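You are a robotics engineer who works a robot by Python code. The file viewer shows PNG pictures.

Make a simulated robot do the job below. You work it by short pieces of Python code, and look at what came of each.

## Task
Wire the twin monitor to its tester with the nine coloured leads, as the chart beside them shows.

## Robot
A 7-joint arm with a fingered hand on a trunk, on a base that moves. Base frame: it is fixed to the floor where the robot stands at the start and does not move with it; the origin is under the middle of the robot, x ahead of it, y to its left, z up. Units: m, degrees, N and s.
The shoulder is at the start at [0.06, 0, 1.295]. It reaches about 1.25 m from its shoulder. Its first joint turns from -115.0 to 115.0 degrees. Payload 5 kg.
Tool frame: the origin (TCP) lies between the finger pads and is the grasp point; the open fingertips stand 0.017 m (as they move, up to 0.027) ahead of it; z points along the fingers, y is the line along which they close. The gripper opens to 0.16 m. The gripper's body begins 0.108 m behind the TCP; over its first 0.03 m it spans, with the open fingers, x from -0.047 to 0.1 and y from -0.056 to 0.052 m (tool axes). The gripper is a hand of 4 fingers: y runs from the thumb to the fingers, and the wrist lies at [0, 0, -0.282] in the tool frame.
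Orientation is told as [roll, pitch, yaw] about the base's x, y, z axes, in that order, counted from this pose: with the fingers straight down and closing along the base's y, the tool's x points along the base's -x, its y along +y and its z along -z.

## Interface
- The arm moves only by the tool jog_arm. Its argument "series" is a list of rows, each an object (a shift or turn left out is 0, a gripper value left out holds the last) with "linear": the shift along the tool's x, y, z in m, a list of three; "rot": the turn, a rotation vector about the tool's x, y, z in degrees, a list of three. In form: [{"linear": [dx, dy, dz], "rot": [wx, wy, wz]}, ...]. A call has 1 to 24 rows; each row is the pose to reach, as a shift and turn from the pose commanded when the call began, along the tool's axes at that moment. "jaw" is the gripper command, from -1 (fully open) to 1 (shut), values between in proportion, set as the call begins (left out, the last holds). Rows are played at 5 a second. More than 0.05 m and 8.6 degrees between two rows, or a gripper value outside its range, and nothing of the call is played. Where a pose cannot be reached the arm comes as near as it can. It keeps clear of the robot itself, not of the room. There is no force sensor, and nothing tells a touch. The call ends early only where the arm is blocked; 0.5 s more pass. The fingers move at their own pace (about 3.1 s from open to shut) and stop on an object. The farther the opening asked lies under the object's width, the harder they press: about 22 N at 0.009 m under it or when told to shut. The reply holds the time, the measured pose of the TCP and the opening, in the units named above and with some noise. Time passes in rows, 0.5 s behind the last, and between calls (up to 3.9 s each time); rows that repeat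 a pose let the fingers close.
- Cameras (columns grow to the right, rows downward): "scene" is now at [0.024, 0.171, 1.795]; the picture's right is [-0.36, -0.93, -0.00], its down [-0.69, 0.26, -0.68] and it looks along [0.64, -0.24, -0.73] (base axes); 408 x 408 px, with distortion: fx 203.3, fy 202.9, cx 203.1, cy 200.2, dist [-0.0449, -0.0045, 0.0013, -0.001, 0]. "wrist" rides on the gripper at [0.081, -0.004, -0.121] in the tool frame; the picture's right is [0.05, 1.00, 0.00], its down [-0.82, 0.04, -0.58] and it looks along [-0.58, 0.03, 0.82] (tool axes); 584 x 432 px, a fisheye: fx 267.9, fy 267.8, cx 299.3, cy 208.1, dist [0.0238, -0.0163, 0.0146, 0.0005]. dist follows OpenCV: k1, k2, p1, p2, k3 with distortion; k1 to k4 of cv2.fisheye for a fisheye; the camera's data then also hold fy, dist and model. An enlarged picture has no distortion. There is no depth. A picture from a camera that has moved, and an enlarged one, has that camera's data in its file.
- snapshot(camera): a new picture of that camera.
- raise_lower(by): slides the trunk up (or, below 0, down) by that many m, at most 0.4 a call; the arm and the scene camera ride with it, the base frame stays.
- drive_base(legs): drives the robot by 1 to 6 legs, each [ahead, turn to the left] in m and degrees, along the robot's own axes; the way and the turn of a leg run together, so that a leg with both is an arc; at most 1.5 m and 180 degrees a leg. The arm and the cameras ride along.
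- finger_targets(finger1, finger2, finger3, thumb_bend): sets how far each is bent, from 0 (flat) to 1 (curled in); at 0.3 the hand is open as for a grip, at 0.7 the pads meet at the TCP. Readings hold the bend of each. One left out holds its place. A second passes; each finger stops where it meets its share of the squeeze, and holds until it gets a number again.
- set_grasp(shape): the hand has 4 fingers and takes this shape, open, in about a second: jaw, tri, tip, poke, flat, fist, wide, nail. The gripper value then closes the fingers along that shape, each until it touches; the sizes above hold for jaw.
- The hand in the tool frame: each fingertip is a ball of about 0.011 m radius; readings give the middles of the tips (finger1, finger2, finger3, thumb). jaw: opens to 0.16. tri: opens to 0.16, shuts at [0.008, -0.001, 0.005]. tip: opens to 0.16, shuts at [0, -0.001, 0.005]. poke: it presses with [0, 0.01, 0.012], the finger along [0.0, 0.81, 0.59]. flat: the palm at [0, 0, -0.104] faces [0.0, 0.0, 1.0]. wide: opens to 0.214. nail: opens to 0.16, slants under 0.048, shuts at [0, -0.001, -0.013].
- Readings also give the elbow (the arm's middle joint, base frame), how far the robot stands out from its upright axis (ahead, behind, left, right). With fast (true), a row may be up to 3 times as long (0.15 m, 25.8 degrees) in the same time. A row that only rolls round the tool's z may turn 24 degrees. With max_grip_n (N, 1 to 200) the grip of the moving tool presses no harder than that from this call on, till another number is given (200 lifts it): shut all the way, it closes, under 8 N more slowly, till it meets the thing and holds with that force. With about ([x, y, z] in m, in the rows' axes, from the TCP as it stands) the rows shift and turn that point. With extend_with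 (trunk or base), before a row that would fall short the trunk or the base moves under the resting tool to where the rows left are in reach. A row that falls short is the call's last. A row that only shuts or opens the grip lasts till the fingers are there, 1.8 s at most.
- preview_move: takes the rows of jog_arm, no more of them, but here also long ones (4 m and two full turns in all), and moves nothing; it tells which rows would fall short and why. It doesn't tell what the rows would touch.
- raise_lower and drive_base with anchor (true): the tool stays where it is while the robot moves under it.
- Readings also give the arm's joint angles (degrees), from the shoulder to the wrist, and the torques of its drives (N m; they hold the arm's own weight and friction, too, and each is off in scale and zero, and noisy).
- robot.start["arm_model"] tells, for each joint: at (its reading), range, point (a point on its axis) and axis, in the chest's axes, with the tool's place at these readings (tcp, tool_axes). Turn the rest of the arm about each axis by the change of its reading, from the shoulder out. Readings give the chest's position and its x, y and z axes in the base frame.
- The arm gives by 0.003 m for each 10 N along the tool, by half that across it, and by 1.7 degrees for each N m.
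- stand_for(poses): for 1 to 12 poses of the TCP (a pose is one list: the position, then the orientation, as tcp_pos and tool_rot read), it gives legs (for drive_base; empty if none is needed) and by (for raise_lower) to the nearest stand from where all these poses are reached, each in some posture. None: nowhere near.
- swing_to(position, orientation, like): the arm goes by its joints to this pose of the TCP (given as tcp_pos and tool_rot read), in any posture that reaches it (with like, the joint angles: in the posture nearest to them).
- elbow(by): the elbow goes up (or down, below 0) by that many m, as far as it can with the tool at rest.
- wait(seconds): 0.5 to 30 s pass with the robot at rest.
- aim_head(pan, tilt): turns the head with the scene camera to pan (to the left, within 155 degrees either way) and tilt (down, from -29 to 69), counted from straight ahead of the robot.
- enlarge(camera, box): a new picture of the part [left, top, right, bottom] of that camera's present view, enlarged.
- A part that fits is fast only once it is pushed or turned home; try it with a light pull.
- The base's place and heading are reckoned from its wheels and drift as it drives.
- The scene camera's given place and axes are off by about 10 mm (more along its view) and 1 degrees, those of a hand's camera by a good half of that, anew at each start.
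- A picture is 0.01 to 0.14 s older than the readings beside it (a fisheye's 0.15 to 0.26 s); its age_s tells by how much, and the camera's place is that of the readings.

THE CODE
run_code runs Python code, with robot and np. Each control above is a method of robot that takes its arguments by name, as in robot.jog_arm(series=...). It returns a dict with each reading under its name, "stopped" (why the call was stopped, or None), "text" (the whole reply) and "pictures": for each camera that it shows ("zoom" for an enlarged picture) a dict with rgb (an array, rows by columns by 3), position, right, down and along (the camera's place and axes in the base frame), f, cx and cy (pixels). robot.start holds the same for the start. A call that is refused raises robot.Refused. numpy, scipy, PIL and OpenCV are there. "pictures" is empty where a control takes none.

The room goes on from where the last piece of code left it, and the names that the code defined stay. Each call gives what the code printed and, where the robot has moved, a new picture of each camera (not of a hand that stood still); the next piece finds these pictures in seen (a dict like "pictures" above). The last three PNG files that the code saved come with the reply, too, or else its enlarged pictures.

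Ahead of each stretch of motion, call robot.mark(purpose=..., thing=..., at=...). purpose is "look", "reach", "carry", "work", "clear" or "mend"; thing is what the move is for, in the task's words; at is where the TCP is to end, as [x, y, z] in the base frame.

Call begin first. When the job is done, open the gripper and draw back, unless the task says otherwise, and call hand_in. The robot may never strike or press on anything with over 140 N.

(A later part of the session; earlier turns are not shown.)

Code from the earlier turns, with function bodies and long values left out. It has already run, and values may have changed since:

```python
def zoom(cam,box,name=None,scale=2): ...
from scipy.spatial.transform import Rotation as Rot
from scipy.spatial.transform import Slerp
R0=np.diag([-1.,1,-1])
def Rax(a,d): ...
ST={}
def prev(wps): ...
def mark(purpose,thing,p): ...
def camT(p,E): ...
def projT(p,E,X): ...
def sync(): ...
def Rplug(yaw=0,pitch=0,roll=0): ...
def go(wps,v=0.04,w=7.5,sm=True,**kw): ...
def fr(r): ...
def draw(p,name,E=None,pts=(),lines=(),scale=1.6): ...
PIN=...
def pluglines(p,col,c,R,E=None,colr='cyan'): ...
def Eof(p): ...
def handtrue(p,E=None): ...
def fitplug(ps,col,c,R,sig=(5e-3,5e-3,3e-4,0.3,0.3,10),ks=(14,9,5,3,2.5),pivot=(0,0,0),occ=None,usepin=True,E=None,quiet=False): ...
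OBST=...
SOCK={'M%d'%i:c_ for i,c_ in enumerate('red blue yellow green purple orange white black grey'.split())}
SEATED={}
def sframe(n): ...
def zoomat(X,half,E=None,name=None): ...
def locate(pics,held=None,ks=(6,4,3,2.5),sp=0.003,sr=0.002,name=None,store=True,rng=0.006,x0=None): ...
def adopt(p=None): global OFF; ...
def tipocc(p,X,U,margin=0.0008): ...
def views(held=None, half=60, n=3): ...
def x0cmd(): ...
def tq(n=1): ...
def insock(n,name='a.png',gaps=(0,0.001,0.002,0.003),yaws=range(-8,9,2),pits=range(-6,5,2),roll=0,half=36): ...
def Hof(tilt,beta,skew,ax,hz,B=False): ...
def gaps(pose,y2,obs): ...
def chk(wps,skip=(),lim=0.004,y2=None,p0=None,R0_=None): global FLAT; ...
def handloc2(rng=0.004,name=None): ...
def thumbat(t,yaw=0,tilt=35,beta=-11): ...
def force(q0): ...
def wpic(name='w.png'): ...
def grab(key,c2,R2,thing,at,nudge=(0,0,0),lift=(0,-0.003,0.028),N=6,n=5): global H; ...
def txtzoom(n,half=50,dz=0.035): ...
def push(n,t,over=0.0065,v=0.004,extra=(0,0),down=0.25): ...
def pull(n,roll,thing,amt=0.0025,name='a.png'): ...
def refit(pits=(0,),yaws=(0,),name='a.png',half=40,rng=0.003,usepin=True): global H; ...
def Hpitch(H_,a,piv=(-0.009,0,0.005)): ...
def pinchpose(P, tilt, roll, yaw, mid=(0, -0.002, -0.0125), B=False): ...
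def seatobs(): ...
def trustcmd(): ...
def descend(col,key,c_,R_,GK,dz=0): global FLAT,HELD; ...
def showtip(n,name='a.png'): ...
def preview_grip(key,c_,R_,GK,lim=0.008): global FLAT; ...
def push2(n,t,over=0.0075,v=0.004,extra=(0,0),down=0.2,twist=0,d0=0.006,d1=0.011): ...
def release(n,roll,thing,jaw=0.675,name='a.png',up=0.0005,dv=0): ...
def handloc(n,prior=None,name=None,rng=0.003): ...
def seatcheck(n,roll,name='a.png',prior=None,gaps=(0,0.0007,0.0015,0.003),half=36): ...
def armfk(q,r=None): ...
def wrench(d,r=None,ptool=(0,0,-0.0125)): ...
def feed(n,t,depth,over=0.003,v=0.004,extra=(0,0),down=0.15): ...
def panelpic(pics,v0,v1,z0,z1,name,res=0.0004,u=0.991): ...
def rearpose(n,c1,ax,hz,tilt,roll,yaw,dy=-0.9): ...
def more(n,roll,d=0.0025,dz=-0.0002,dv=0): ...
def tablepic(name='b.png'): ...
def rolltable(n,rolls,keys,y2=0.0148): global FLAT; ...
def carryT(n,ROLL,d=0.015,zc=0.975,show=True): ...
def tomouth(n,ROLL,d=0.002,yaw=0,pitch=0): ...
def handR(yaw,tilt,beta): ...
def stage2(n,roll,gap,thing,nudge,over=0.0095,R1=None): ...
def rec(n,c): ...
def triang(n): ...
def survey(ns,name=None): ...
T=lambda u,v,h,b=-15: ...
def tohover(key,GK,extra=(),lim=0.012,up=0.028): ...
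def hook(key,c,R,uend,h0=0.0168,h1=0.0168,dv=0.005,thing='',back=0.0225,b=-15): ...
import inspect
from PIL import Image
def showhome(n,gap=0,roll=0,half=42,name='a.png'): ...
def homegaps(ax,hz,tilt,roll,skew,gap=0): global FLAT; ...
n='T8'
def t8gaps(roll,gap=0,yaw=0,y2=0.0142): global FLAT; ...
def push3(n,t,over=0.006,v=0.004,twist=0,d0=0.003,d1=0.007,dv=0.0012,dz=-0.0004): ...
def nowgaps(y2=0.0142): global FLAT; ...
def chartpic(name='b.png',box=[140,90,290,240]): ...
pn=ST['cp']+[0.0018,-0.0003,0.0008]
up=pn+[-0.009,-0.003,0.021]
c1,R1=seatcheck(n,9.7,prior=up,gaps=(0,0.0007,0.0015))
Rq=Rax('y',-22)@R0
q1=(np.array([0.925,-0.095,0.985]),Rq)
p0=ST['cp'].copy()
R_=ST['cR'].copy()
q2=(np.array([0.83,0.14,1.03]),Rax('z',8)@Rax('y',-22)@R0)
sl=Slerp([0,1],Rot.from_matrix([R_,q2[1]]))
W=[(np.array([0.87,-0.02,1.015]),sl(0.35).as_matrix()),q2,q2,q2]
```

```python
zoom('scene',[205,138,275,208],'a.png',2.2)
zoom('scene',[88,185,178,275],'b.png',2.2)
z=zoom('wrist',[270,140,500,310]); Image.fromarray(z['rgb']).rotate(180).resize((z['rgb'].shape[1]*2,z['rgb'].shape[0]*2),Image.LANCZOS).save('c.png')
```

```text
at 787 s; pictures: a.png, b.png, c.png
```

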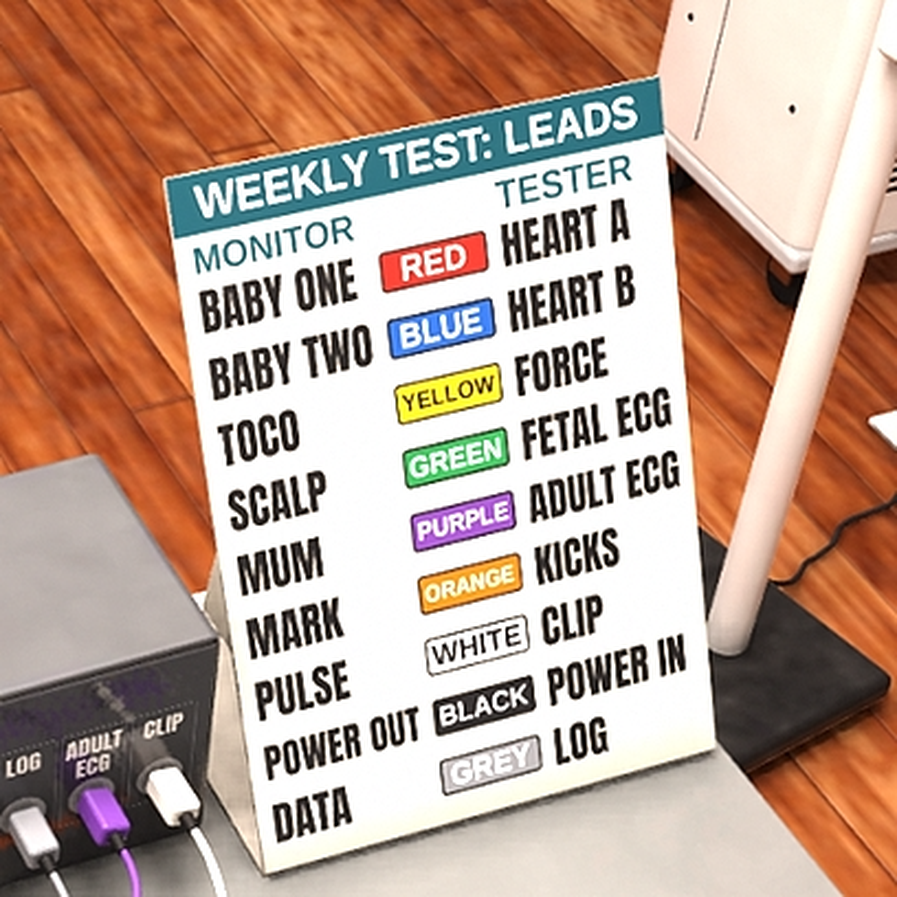

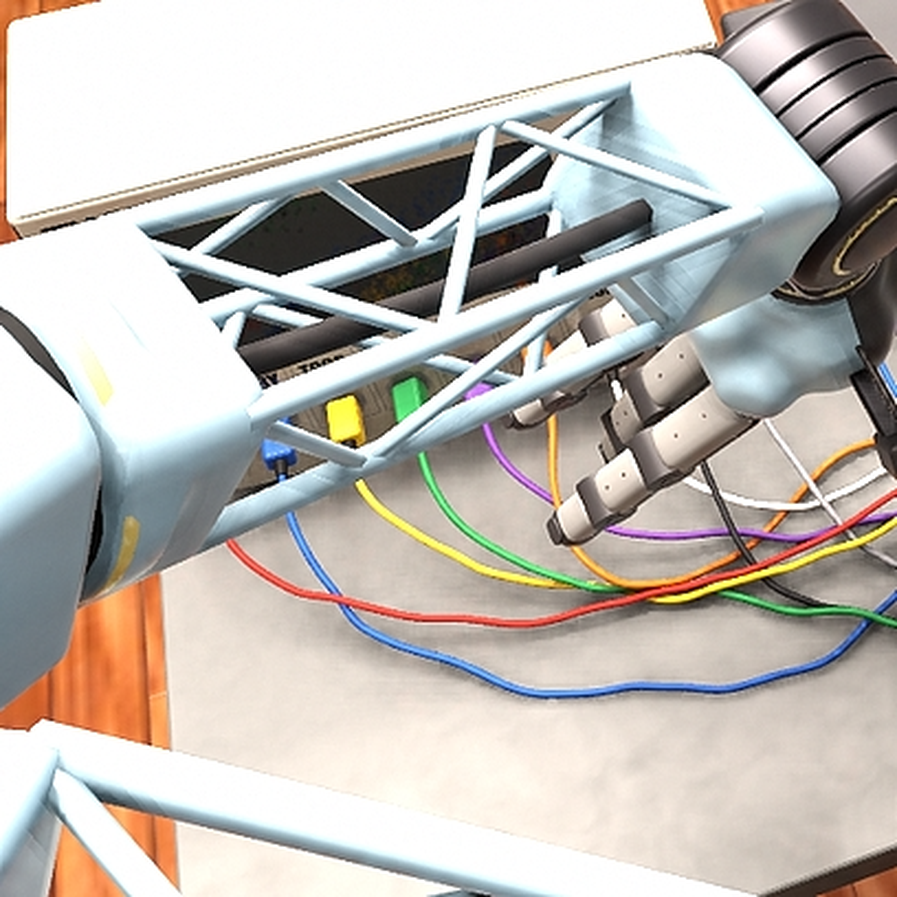

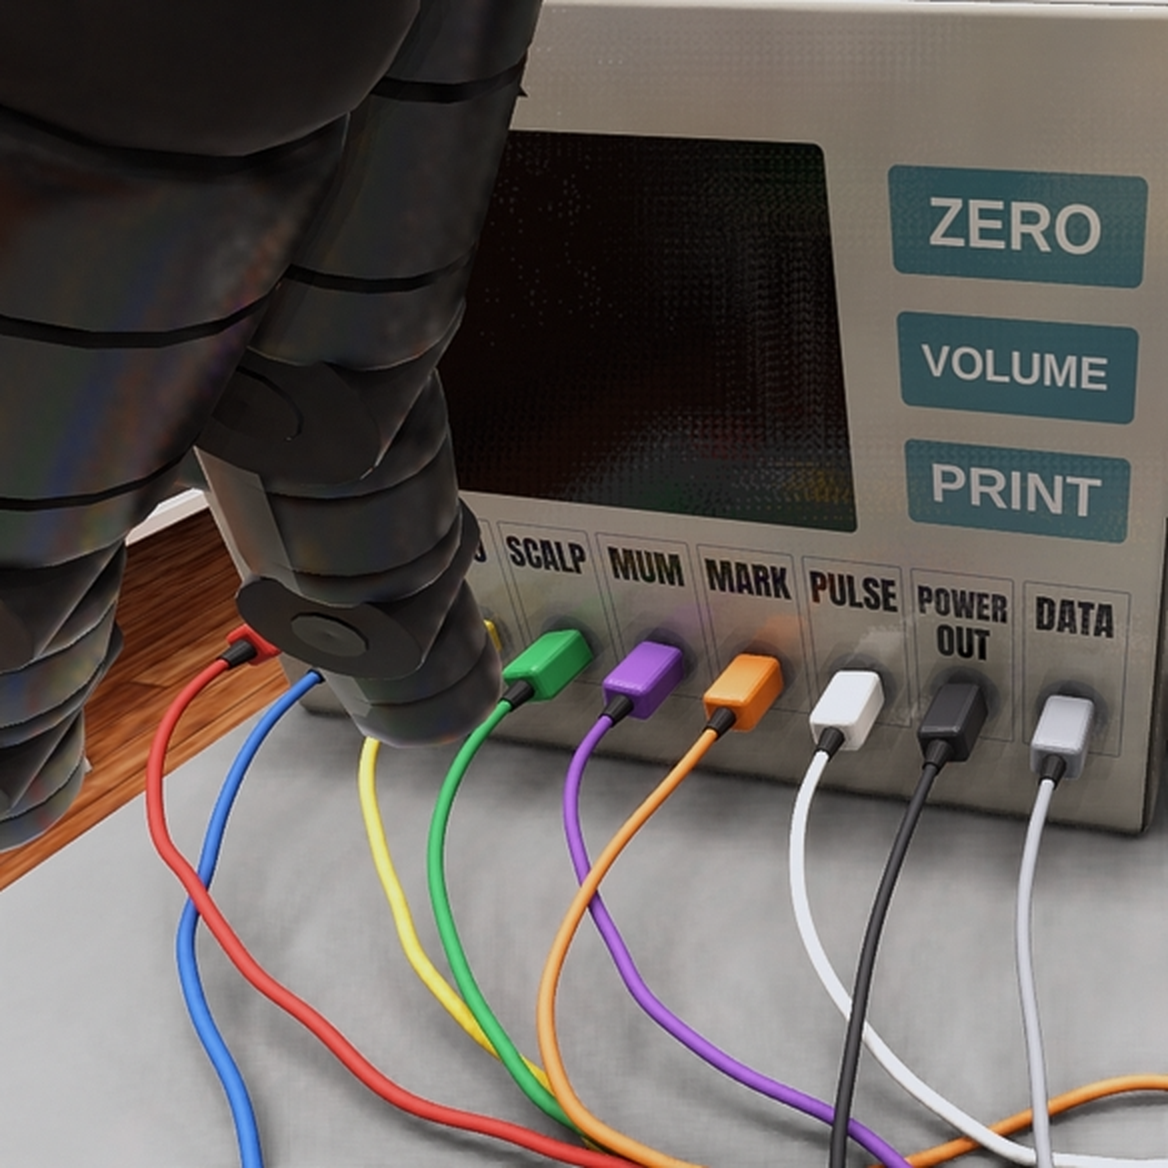

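```python
def loc2(ns,half=40):
    p=ST['pic']; zs=[zoomat((sframe(k)[0]+[0,0,0.012])[None],half) for k in ns]
    x=locate(zs,held=None,x0=x0cmd(),rng=0.006); x=locate(zs,held=None,x0=x,rng=0,ks=(3,2.5))
    print('true-cmd',((handtrue(ST['pic'])[0]-ST['cp'])*1000).round(2))
USE='M'; loc2(['M7','M5','M3'])
survey(['M3','M4','M5','M6','M7','M8'],name='a.png')
z=zoomat(sframe('M1')[0][None],36); E=Eof(z)
draw(z,'b.png',E=E,lines=sum([pluglines(z,SOCK[k],*SEATED[k],E=E)[::2] for k in ('M0','M1','M2')],[]))
USE='T'; loc2(['T1','T4','T7'],half=34)
survey(['T8','T7','T6','T5','T4','T2','T1','T0'],name='c.png')
for k in ['T8','T7','T6','T5','T4','T2','T1','T0']: triang(k)
```

```text
locate dpos [0.05 0.13 0.46] drot [-0.12 -0.02  0.07] med 0.33 inl 0.96 n 4155 ['M1', 'M2', 'M3', 'M4', 'M5', 'M6', 'M7', 'M8', 'txt']
locate dpos [0.08 0.08 0.4 ] drot [-0.12 -0.03  0.08] med 0.33 inl 0.96 n 4154 ['M1', 'M2', 'M3', 'M4', 'M5', 'M6', 'M7', 'M8', 'txt']
true-cmd [ 2.73 -1.66 -1.41]
green c [0.9763 0.3389 0.9124] ypr [  0.53  -0.09 -14.81] dx [-0.38 -0.02  0.04  0.89  0.34 -1.6 ] sd [0.48 0.34 0.19 0.75 0.44 0.96] med 0.13 inl 1.00 n 131
M3 front face gap 0.38 lat -0.07 0.03 ypr [  0.4  -0.1 -14.8]
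purple c [0.9765 0.3031 0.9121] ypr [ 0.11 -0.74  5.43] dx [-0.27  0.01 -0.02  5.83  0.3   0.93] sd [0.44 0.26 0.27 1.12 0.55 0.48] med 0.14 inl 1.00 n 150
M4 front face gap 0.26 lat 0.02 -0.12 ypr [-0.1 -0.7  5.4]
orange c [0.977  0.2671 0.9124] ypr [-0.27 -0.33 -1.72] dx [ 0.08 -0.1   0.05  0.08 -0.29 -1.44] sd [0.49 0.23 0.28 1.   0.51 0.44] med 0.11 inl 1.00 n 147
M5 front face gap -0.08 lat -0.05 0.01 ypr [-0.4 -0.3 -1.7]
white c [0.976  0.2305 0.9117] ypr [ 1.12 -2.81 -5.56] dx [ 0.5  -0.26  0.21 -0.66 -0.71 -1.11] sd [0.51 0.21 0.3  0.99 0.55 0.41] med 0.31 inl 1.00 n 149
M6 front face gap 0.99 lat -0.31 -0.01 ypr [ 1.  -2.8 -5.6]
black c [0.9769 0.1951 0.912 ] ypr [ 0.43 -1.12 -9.84] dx [ 0.52  0.14 -0.05  1.12  0.82  0.42] sd [0.58 0.27 0.33 1.36 0.65 0.65] med 0.51 inl 0.91 n 149
M7 front face gap 0.18 lat 0.10 -0.15 ypr [ 0.3 -1.1 -9.8]
grey c [0.9769 0.1591 0.9122] ypr [ 0.18 -1.01  0.92] dx [ 1.21  0.12  0.14 -0.44 -2.01  0.06] sd [0.62 0.12 0.34 0.84 0.88 0.34] med 0.22 inl 0.99 n 152
M8 front face gap 0.28 lat 0.12 0.05 ypr [ 0.  -1.   0.9]
locate dpos [-1.08  1.75  0.42] drot [-0.21 -0.07 -0.12] med 0.29 inl 0.95 n 4216 ['T0', 'T1', 'T2', 'T3', 'T4', 'T5', 'T6', 'T7', 'T8', 'txt']
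locate dpos [-1.09  1.82  0.27] drot [-0.21 -0.09 -0.13] med 0.28 inl 0.95 n 4215 ['T0', 'T1', 'T2', 'T3', 'T4', 'T5', 'T6', 'T7', 'T8', 'txt']
true-cmd [ 1.76 -0.52 -1.46]
white c [ 0.9774 -0.2014  0.9123] ypr [ 2.05 -1.14  7.73] dx [ 0.06  0.09  0.13 -1.42 -1.84  2.16] sd [0.4  0.35 0.17 0.67 0.55 1.15] med 0.15 inl 0.93 n 174
T8 front face gap 0.63 lat -0.09 0.04 ypr [ 1.9 -1.1  7.7]
purple c [ 0.9775 -0.1651  0.9122] ypr [ 0.83 -1.31 15.91] dx [-0.43  0.01  0.08  0.17 -0.81  1.94] sd [0.44 0.35 0.15 0.5  0.36 0.93] med 0.15 inl 1.00 n 183
T7 front face gap 0.43 lat -0.08 -0.08 ypr [ 0.6 -1.3 15.9]
grey c [ 0.9773 -0.1288  0.9117] ypr [ 0.92 -3.42 -0.85] dx [ 0.94  0.34  0.18 -0.73 -2.44  2.71] sd [0.39 0.27 0.24 0.79 0.41 0.45] med 0.28 inl 1.00 n 194
T6 front face gap 0.54 lat 0.25 -0.06 ypr [ 0.7 -3.4 -0.9]
yellow c [ 0.9774 -0.0926  0.9125] ypr [ 0.39 -0.9  -3.59] dx [ 0.42  0.32  0.37 -0.3  -2.03  2.09] sd [0.45 0.22 0.25 0.7  0.37 0.35] med 0.25 inl 1.00 n 204
T5 front face gap 0.26 lat 0.27 0.10 ypr [ 0.2 -0.9 -3.6]
black c [ 0.9781 -0.0574  0.9121] ypr [ 1.77 -1.65 19.92] dx [ 0.5  -0.03  0.09 -1.21 -0.4   0.77] sd [0.81 0.35 0.24 0.85 0.94 1.72] med 0.38 inl 0.93 n 116
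T4 front face gap -0.50 lat -0.18 -0.05 ypr [ 1.6 -1.6 19.9]
orange c [0.9773 0.0148 0.9122] ypr [ 1.17 -1.34 19.95] dx [ 0.64  0.02  0.16  0.12 -1.86  1.72] sd [0.55 0.24 0.25 0.88 0.4  0.43] med 0.16 inl 0.99 n 135
T2 front face gap 0.05 lat -0.17 -0.02 ypr [ 1.  -1.3 19.9]
green c [0.977  0.051  0.9124] ypr [ 0.55 -1.    8.58] dx [-0.18 -0.06  0.16  0.2  -1.92  0.66] sd [0.57 0.15 0.29 0.77 0.54 0.31] med 0.16 inl 1.00 n 163
T1 front face gap 0.18 lat -0.13 0.03 ypr [ 0.4 -1.   8.6]
blue c [0.9776 0.087  0.9121] ypr [ 0.3  -1.02  7.28] dx [ 0.47 -0.13  0.04 -0.23 -1.99  0.37] sd [0.7  0.13 0.31 0.69 0.64 0.27] med 0.14 inl 1.00 n 158
T0 front face gap -0.48 lat -0.16 -0.25 ypr [ 0.1 -1.   7.3]
T8 views 3 gap 0.68 (sd 0.24) centre lat -0.51 -0.26
T7 views 5 gap 0.32 (sd 0.20) centre lat -0.24 -0.57
T6 views 7 gap 0.41 (sd 0.15) centre lat 0.19 -1.05
T5 views 5 gap 0.18 (sd 0.16) centre lat 0.21 -0.27
T4 views 7 gap 0.14 (sd 0.17) centre lat -0.22 0.02
T2 views 5 gap 0.33 (sd 0.23) centre lat -0.30 -0.17
T1 views 4 gap 0.28 (sd 0.23) centre lat -0.16 -0.14
T0 views 2 gap 0.29 (sd 0.34) centre lat -0.11 0.11
at 787 s; pictures: a.png, b.png, c.png
```

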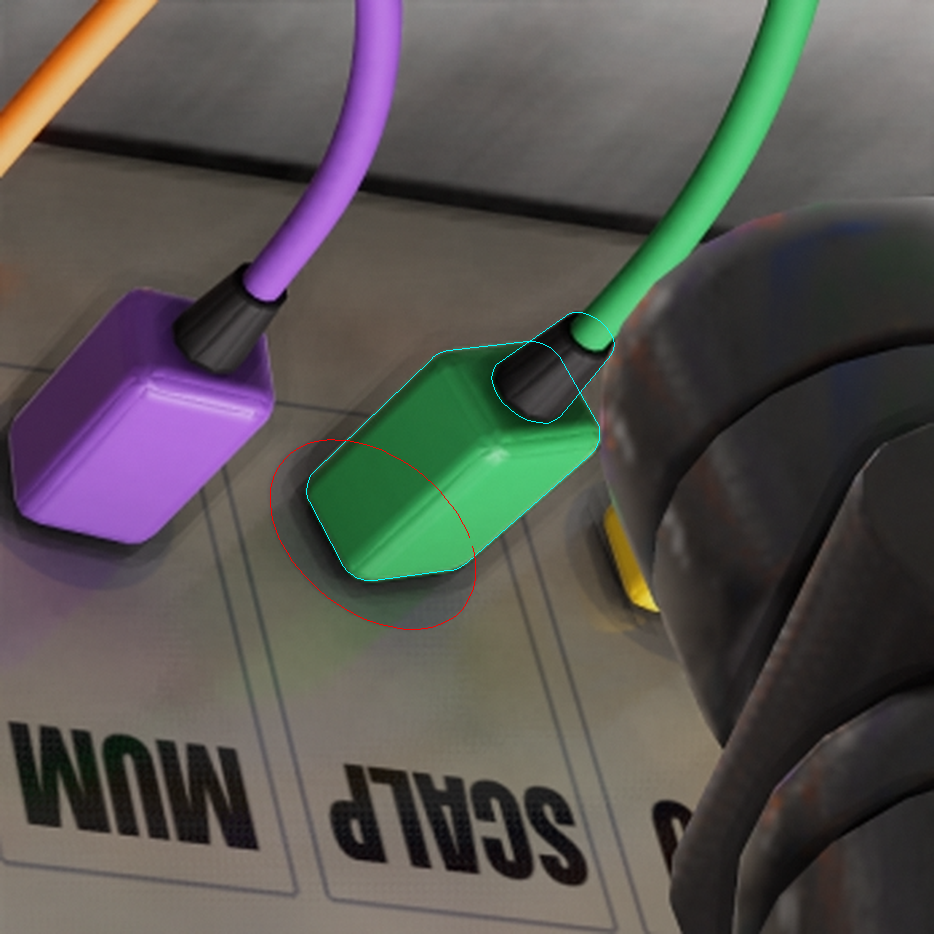

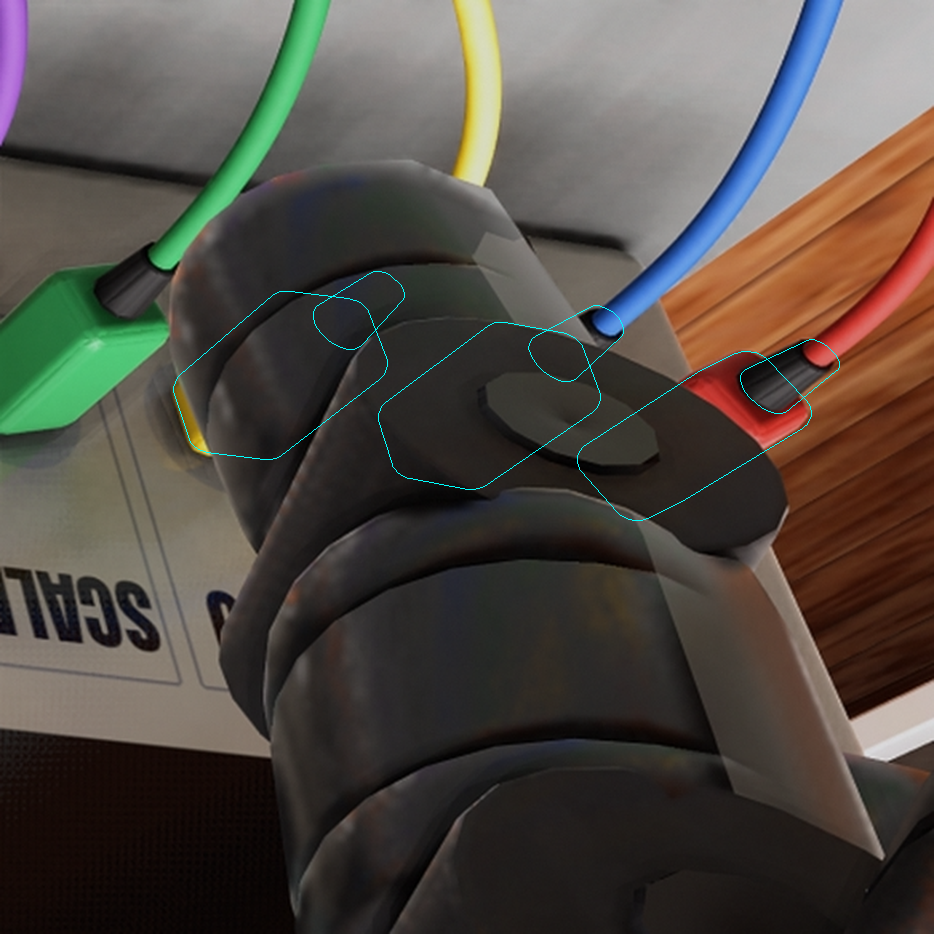

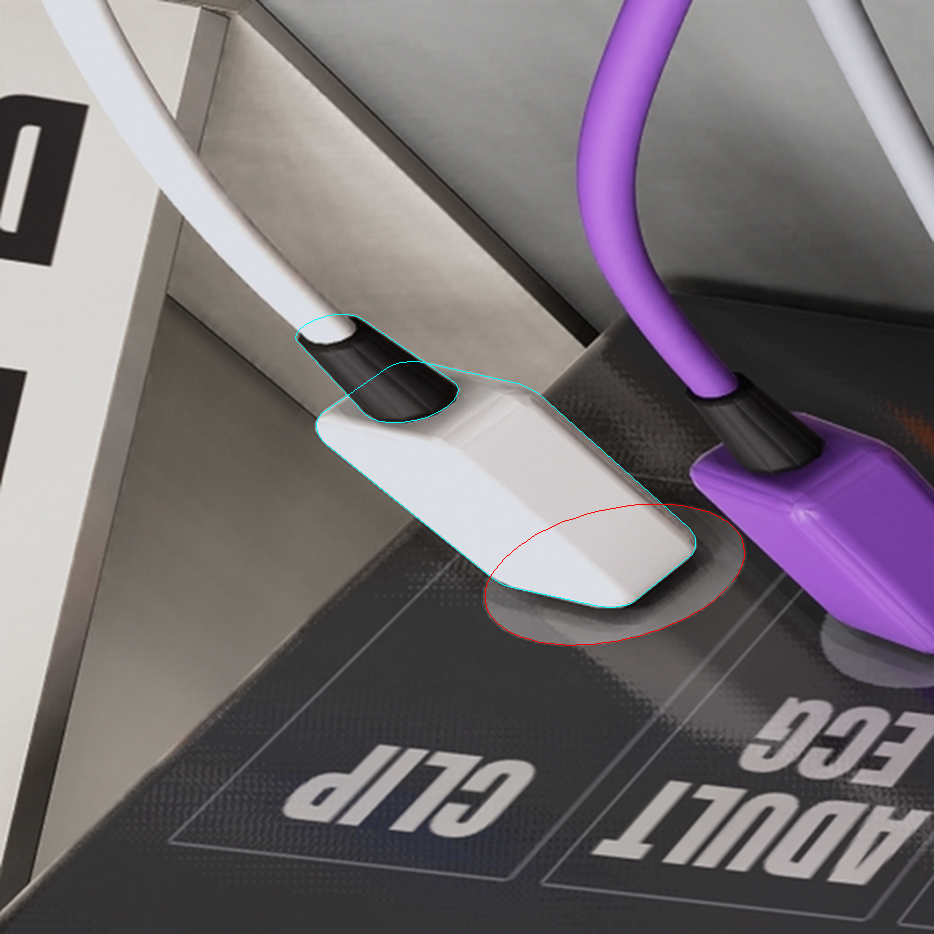

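```python
import io,contextlib
def tight(n,name=None):
    col=SOCK[n]; L=PIN[col][0]; s,Rs=sframe(n); roll=Rot.from_matrix(SEATED[n][1]).as_euler('ZYX',degrees=True)[2]+(5 if n=='M4' else 0)
    ypr=Rot.from_matrix(Rs.T@SEATED[n][1]).as_euler('ZYX',degrees=True); Rn=Rs@Rplug(ypr[0],ypr[1],roll); a=L/2
    cn=s+Rs[:,0]*(L/2-0.0003)-Rn[:,0]*(0.014+a); z=zoomat(cn[None],30,E=Eof(ST['pic']))
    with contextlib.redirect_stdout(io.StringIO()):
        c1,R1=fitplug(z,col,cn,Rn,sig=(1.5e-3,1e-4,1e-4,3,3,3),ks=(6,4,3,2.5),usepin=False,occ=tipocc,pivot=(0.014+a,0,0))
    t=(c1+R1[:,0]*0.014-s)@Rs; print(n,col,'gap %.2f lat %.2f %.2f'%(-t[0]*1000,t[1]*1000,t[2]*1000),Rot.from_matrix(Rs.T@R1).as_euler('ZYX',degrees=True).round(1))
    if name:
        cH=c1+Rs[:,0]*(-t[0]); draw(z,name,E=Eof(z),lines=[(l[0],'red') for l in pluglines(z,col,cH,R1,E=Eof(z))[::2]])
for k in ['T8','T7','T6','T5','T4','T2','T1','T0']: tight(k,'b.png' if k=='T8' else None)
USE='M'
with contextlib.redirect_stdout(io.StringIO()): loc2(['M7','M5','M3'])
for k in ['M8','M7','M6','M5','M4','M3']: tight(k,'a.png' if k=='M6' else None)
```

```text
T8 white gap 0.65 lat -0.18 -0.07 [ 2.  -1.1  8.1]
T7 purple gap 0.23 lat -0.18 -0.17 [ 1.3 -1.6 15.9]
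T6 grey gap 0.42 lat -0.03 -0.23 [ 0.6 -3.5 -0.6]
T5 yellow gap -0.24 lat -0.12 -0.25 [ 0.4 -1.  -3.6]
T4 black gap 0.03 lat -0.06 -0.00 [ 0.8 -0.  22.1]
T2 orange gap -0.27 lat -0.16 -0.16 [ 1.2 -1.6 20. ]
T1 green gap -0.02 lat -0.12 -0.09 [ 0.5 -1.1  8.7]
T0 blue gap -0.42 lat -0.11 -0.24 [ 0.3 -0.9  7.2]
M8 grey gap 0.08 lat 0.08 -0.06 [-0.2 -1.2  0.6]
M7 black gap 0.40 lat -0.00 -0.06 [  0.2  -0.7 -10.2]
M6 white gap 0.55 lat -0.11 -0.27 [ 0.9 -3.2 -5.9]
M5 orange gap -0.23 lat 0.03 -0.06 [-0.5 -0.5 -1.8]
M4 purple gap 0.37 lat -0.02 -0.08 [ 0.1 -0.6  6.3]
M3 green gap 0.28 lat -0.03 -0.02 [  0.2  -0.2 -14.6]
at 787 s; pictures: b.png, a.png
```

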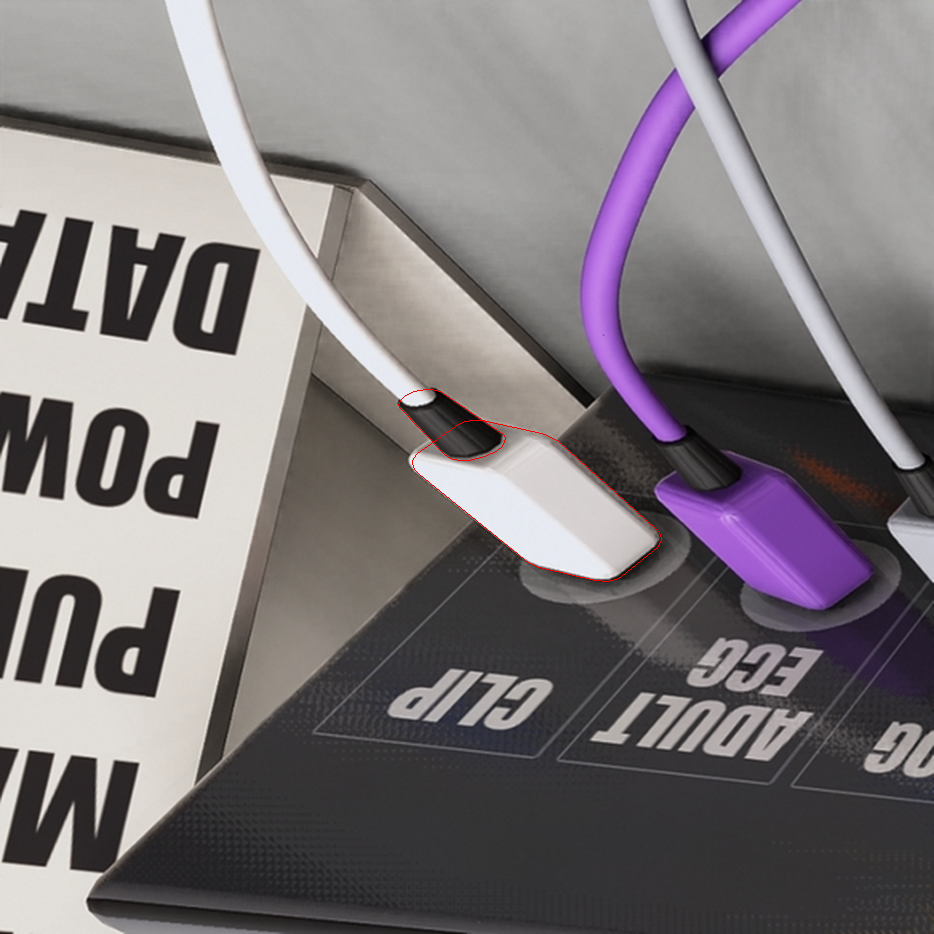

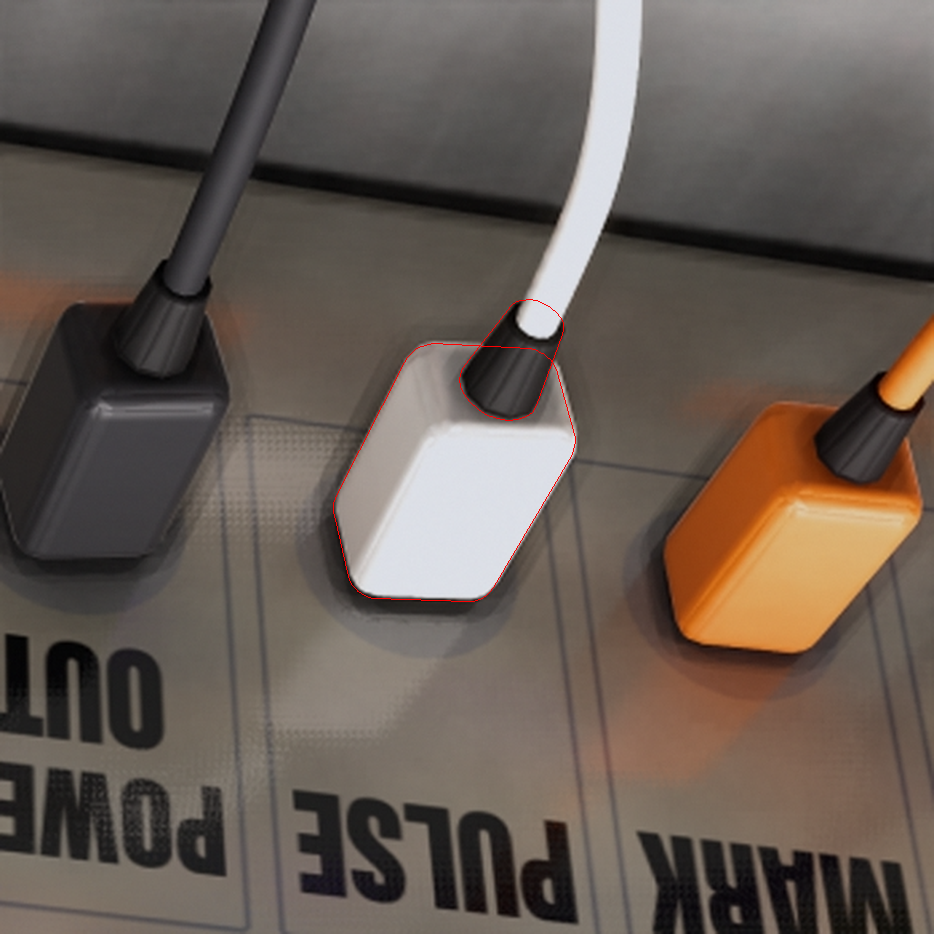

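```python
found=[]
def walk(o,path,dep=0):
    if isinstance(o,dict):
        if 'rgb' in o and 'position' in o: found.append((path,o)); return
        if dep<2:
            for k,v in list(o.items())[:200]: walk(v,path+'[%r]'%(k,),dep+1)
    elif isinstance(o,(list,tuple)) and dep<2:
        for i,v in enumerate(o[:200]): walk(v,path+'[%d]'%i,dep+1)
for k,v in list(globals().items()):
    if k not in ('found',): walk(v,k)
X=np.array([(sframe('M0')[0]+sframe('M1')[0])/2+[0,0,0.028]]); cand=[]
for path,p in found:
    try:
        E0=np.zeros(6); o,Rc=camT(p,E0); Y=(X[0]-o)@Rc; uv=projT(p,E0,X)[0]; h,w=p['rgb'].shape[:2]
        if Y[2]>0 and 20<uv[0]<w-20 and 20<uv[1]<h-20: cand.append((p['f']/np.linalg.norm(Y),path,uv,p))
    except Exception as e: pass
cand.sort(key=lambda a:-a[0]); seenid=set(); tiles=[]
for sc,path,uv,p in cand:
    if id(p) in seenid: continue
    seenid.add(id(p)); r_=int(sc*0.06); im=Image.fromarray(p['rgb']).crop((int(uv[0]-r_),int(uv[1]-r_),int(uv[0]+r_),int(uv[1]+r_))).resize((400,400),Image.LANCZOS); tiles.append(im); print(path,round(sc))
    if len(tiles)==6: break
sheet=Image.new('RGB',(1200,800))
for i,im in enumerate(tiles): sheet.paste(im,(400*(i%3),400*(i//3)))
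sheet.save('a.png')
z=zoom('wrist',[20,110,270,297]); Image.fromarray(z['rgb']).rotate(180).resize((z['rgb'].shape[1]*2,z['rgb'].shape[0]*2),Image.LANCZOS).save('b.png')
zoom('scene',[165,170,230,235],'c.png',2.2)
```

```text
z 3456
V1['mon'] 1047
z5 990
seen['wrist'] 596
ST['pic'] 596
V1['full'] 385
at 787 s; pictures: a.png, b.png, c.png
```

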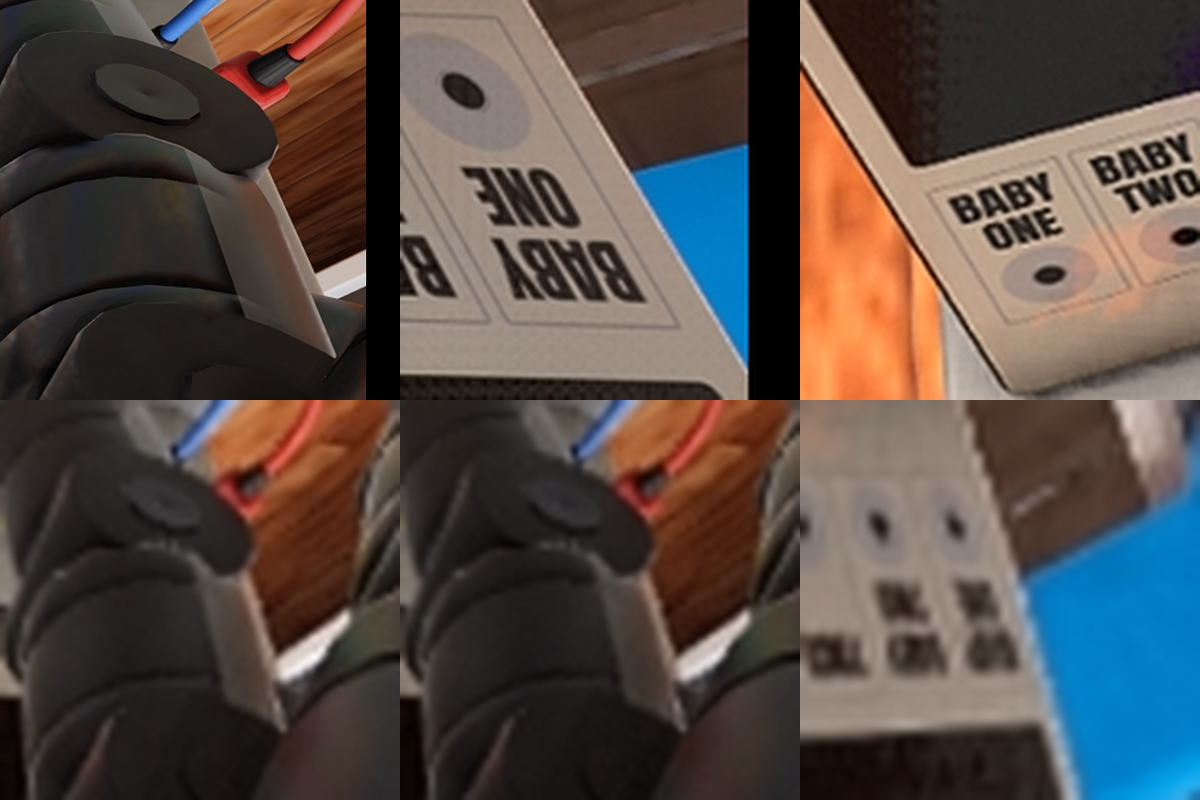

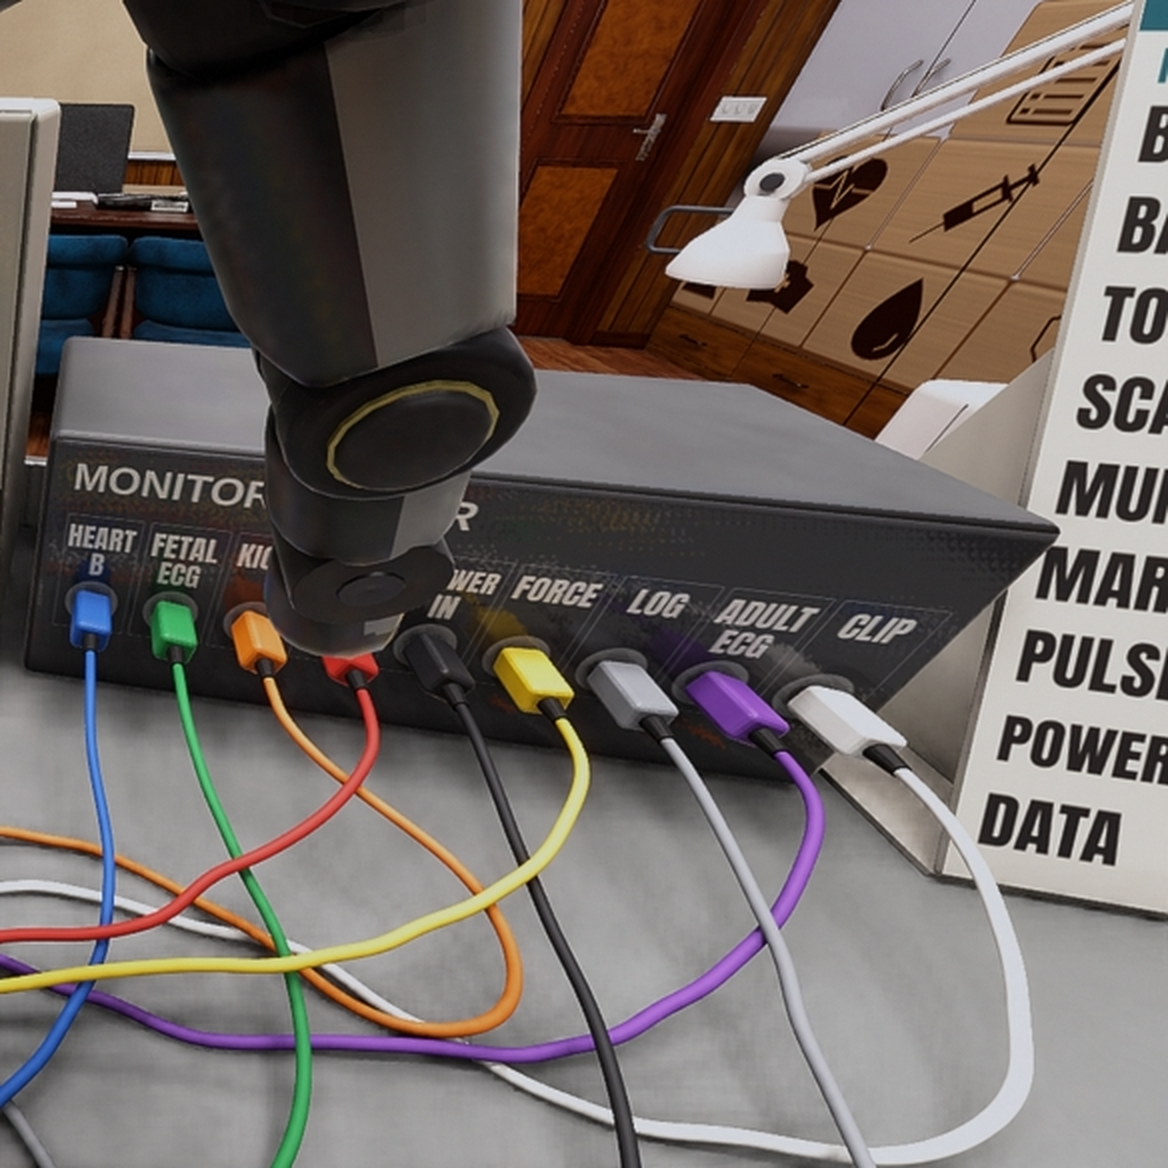

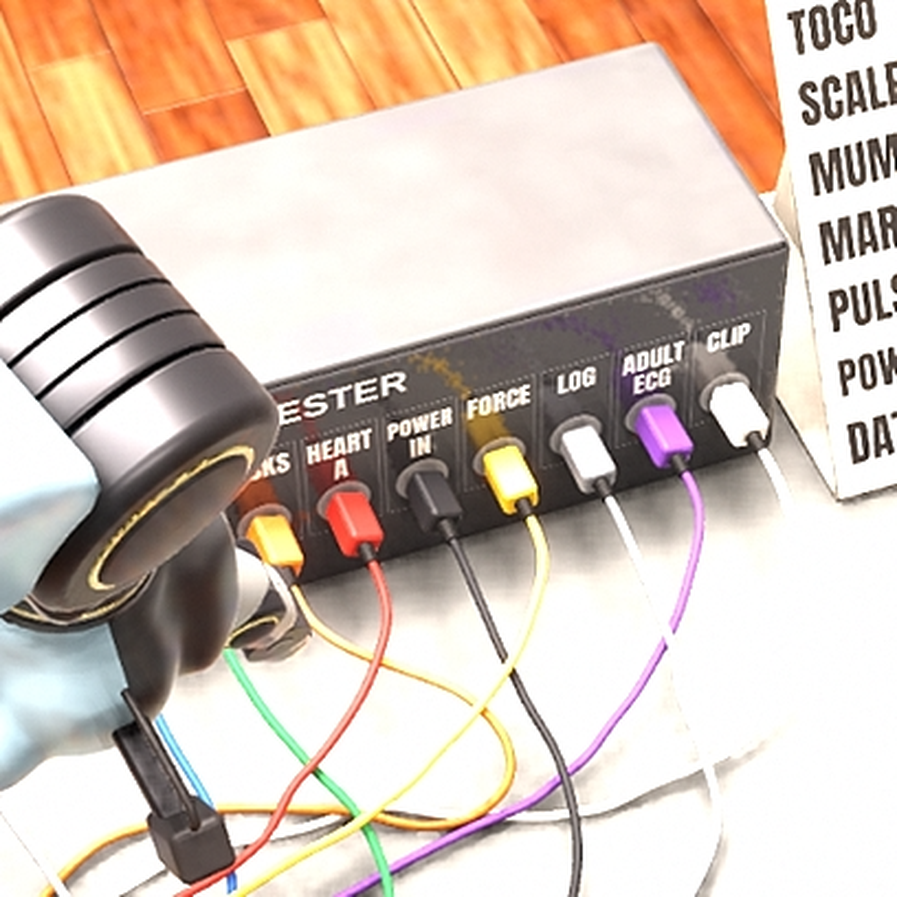

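Request:
hand_in()

```text
Handed in.
```

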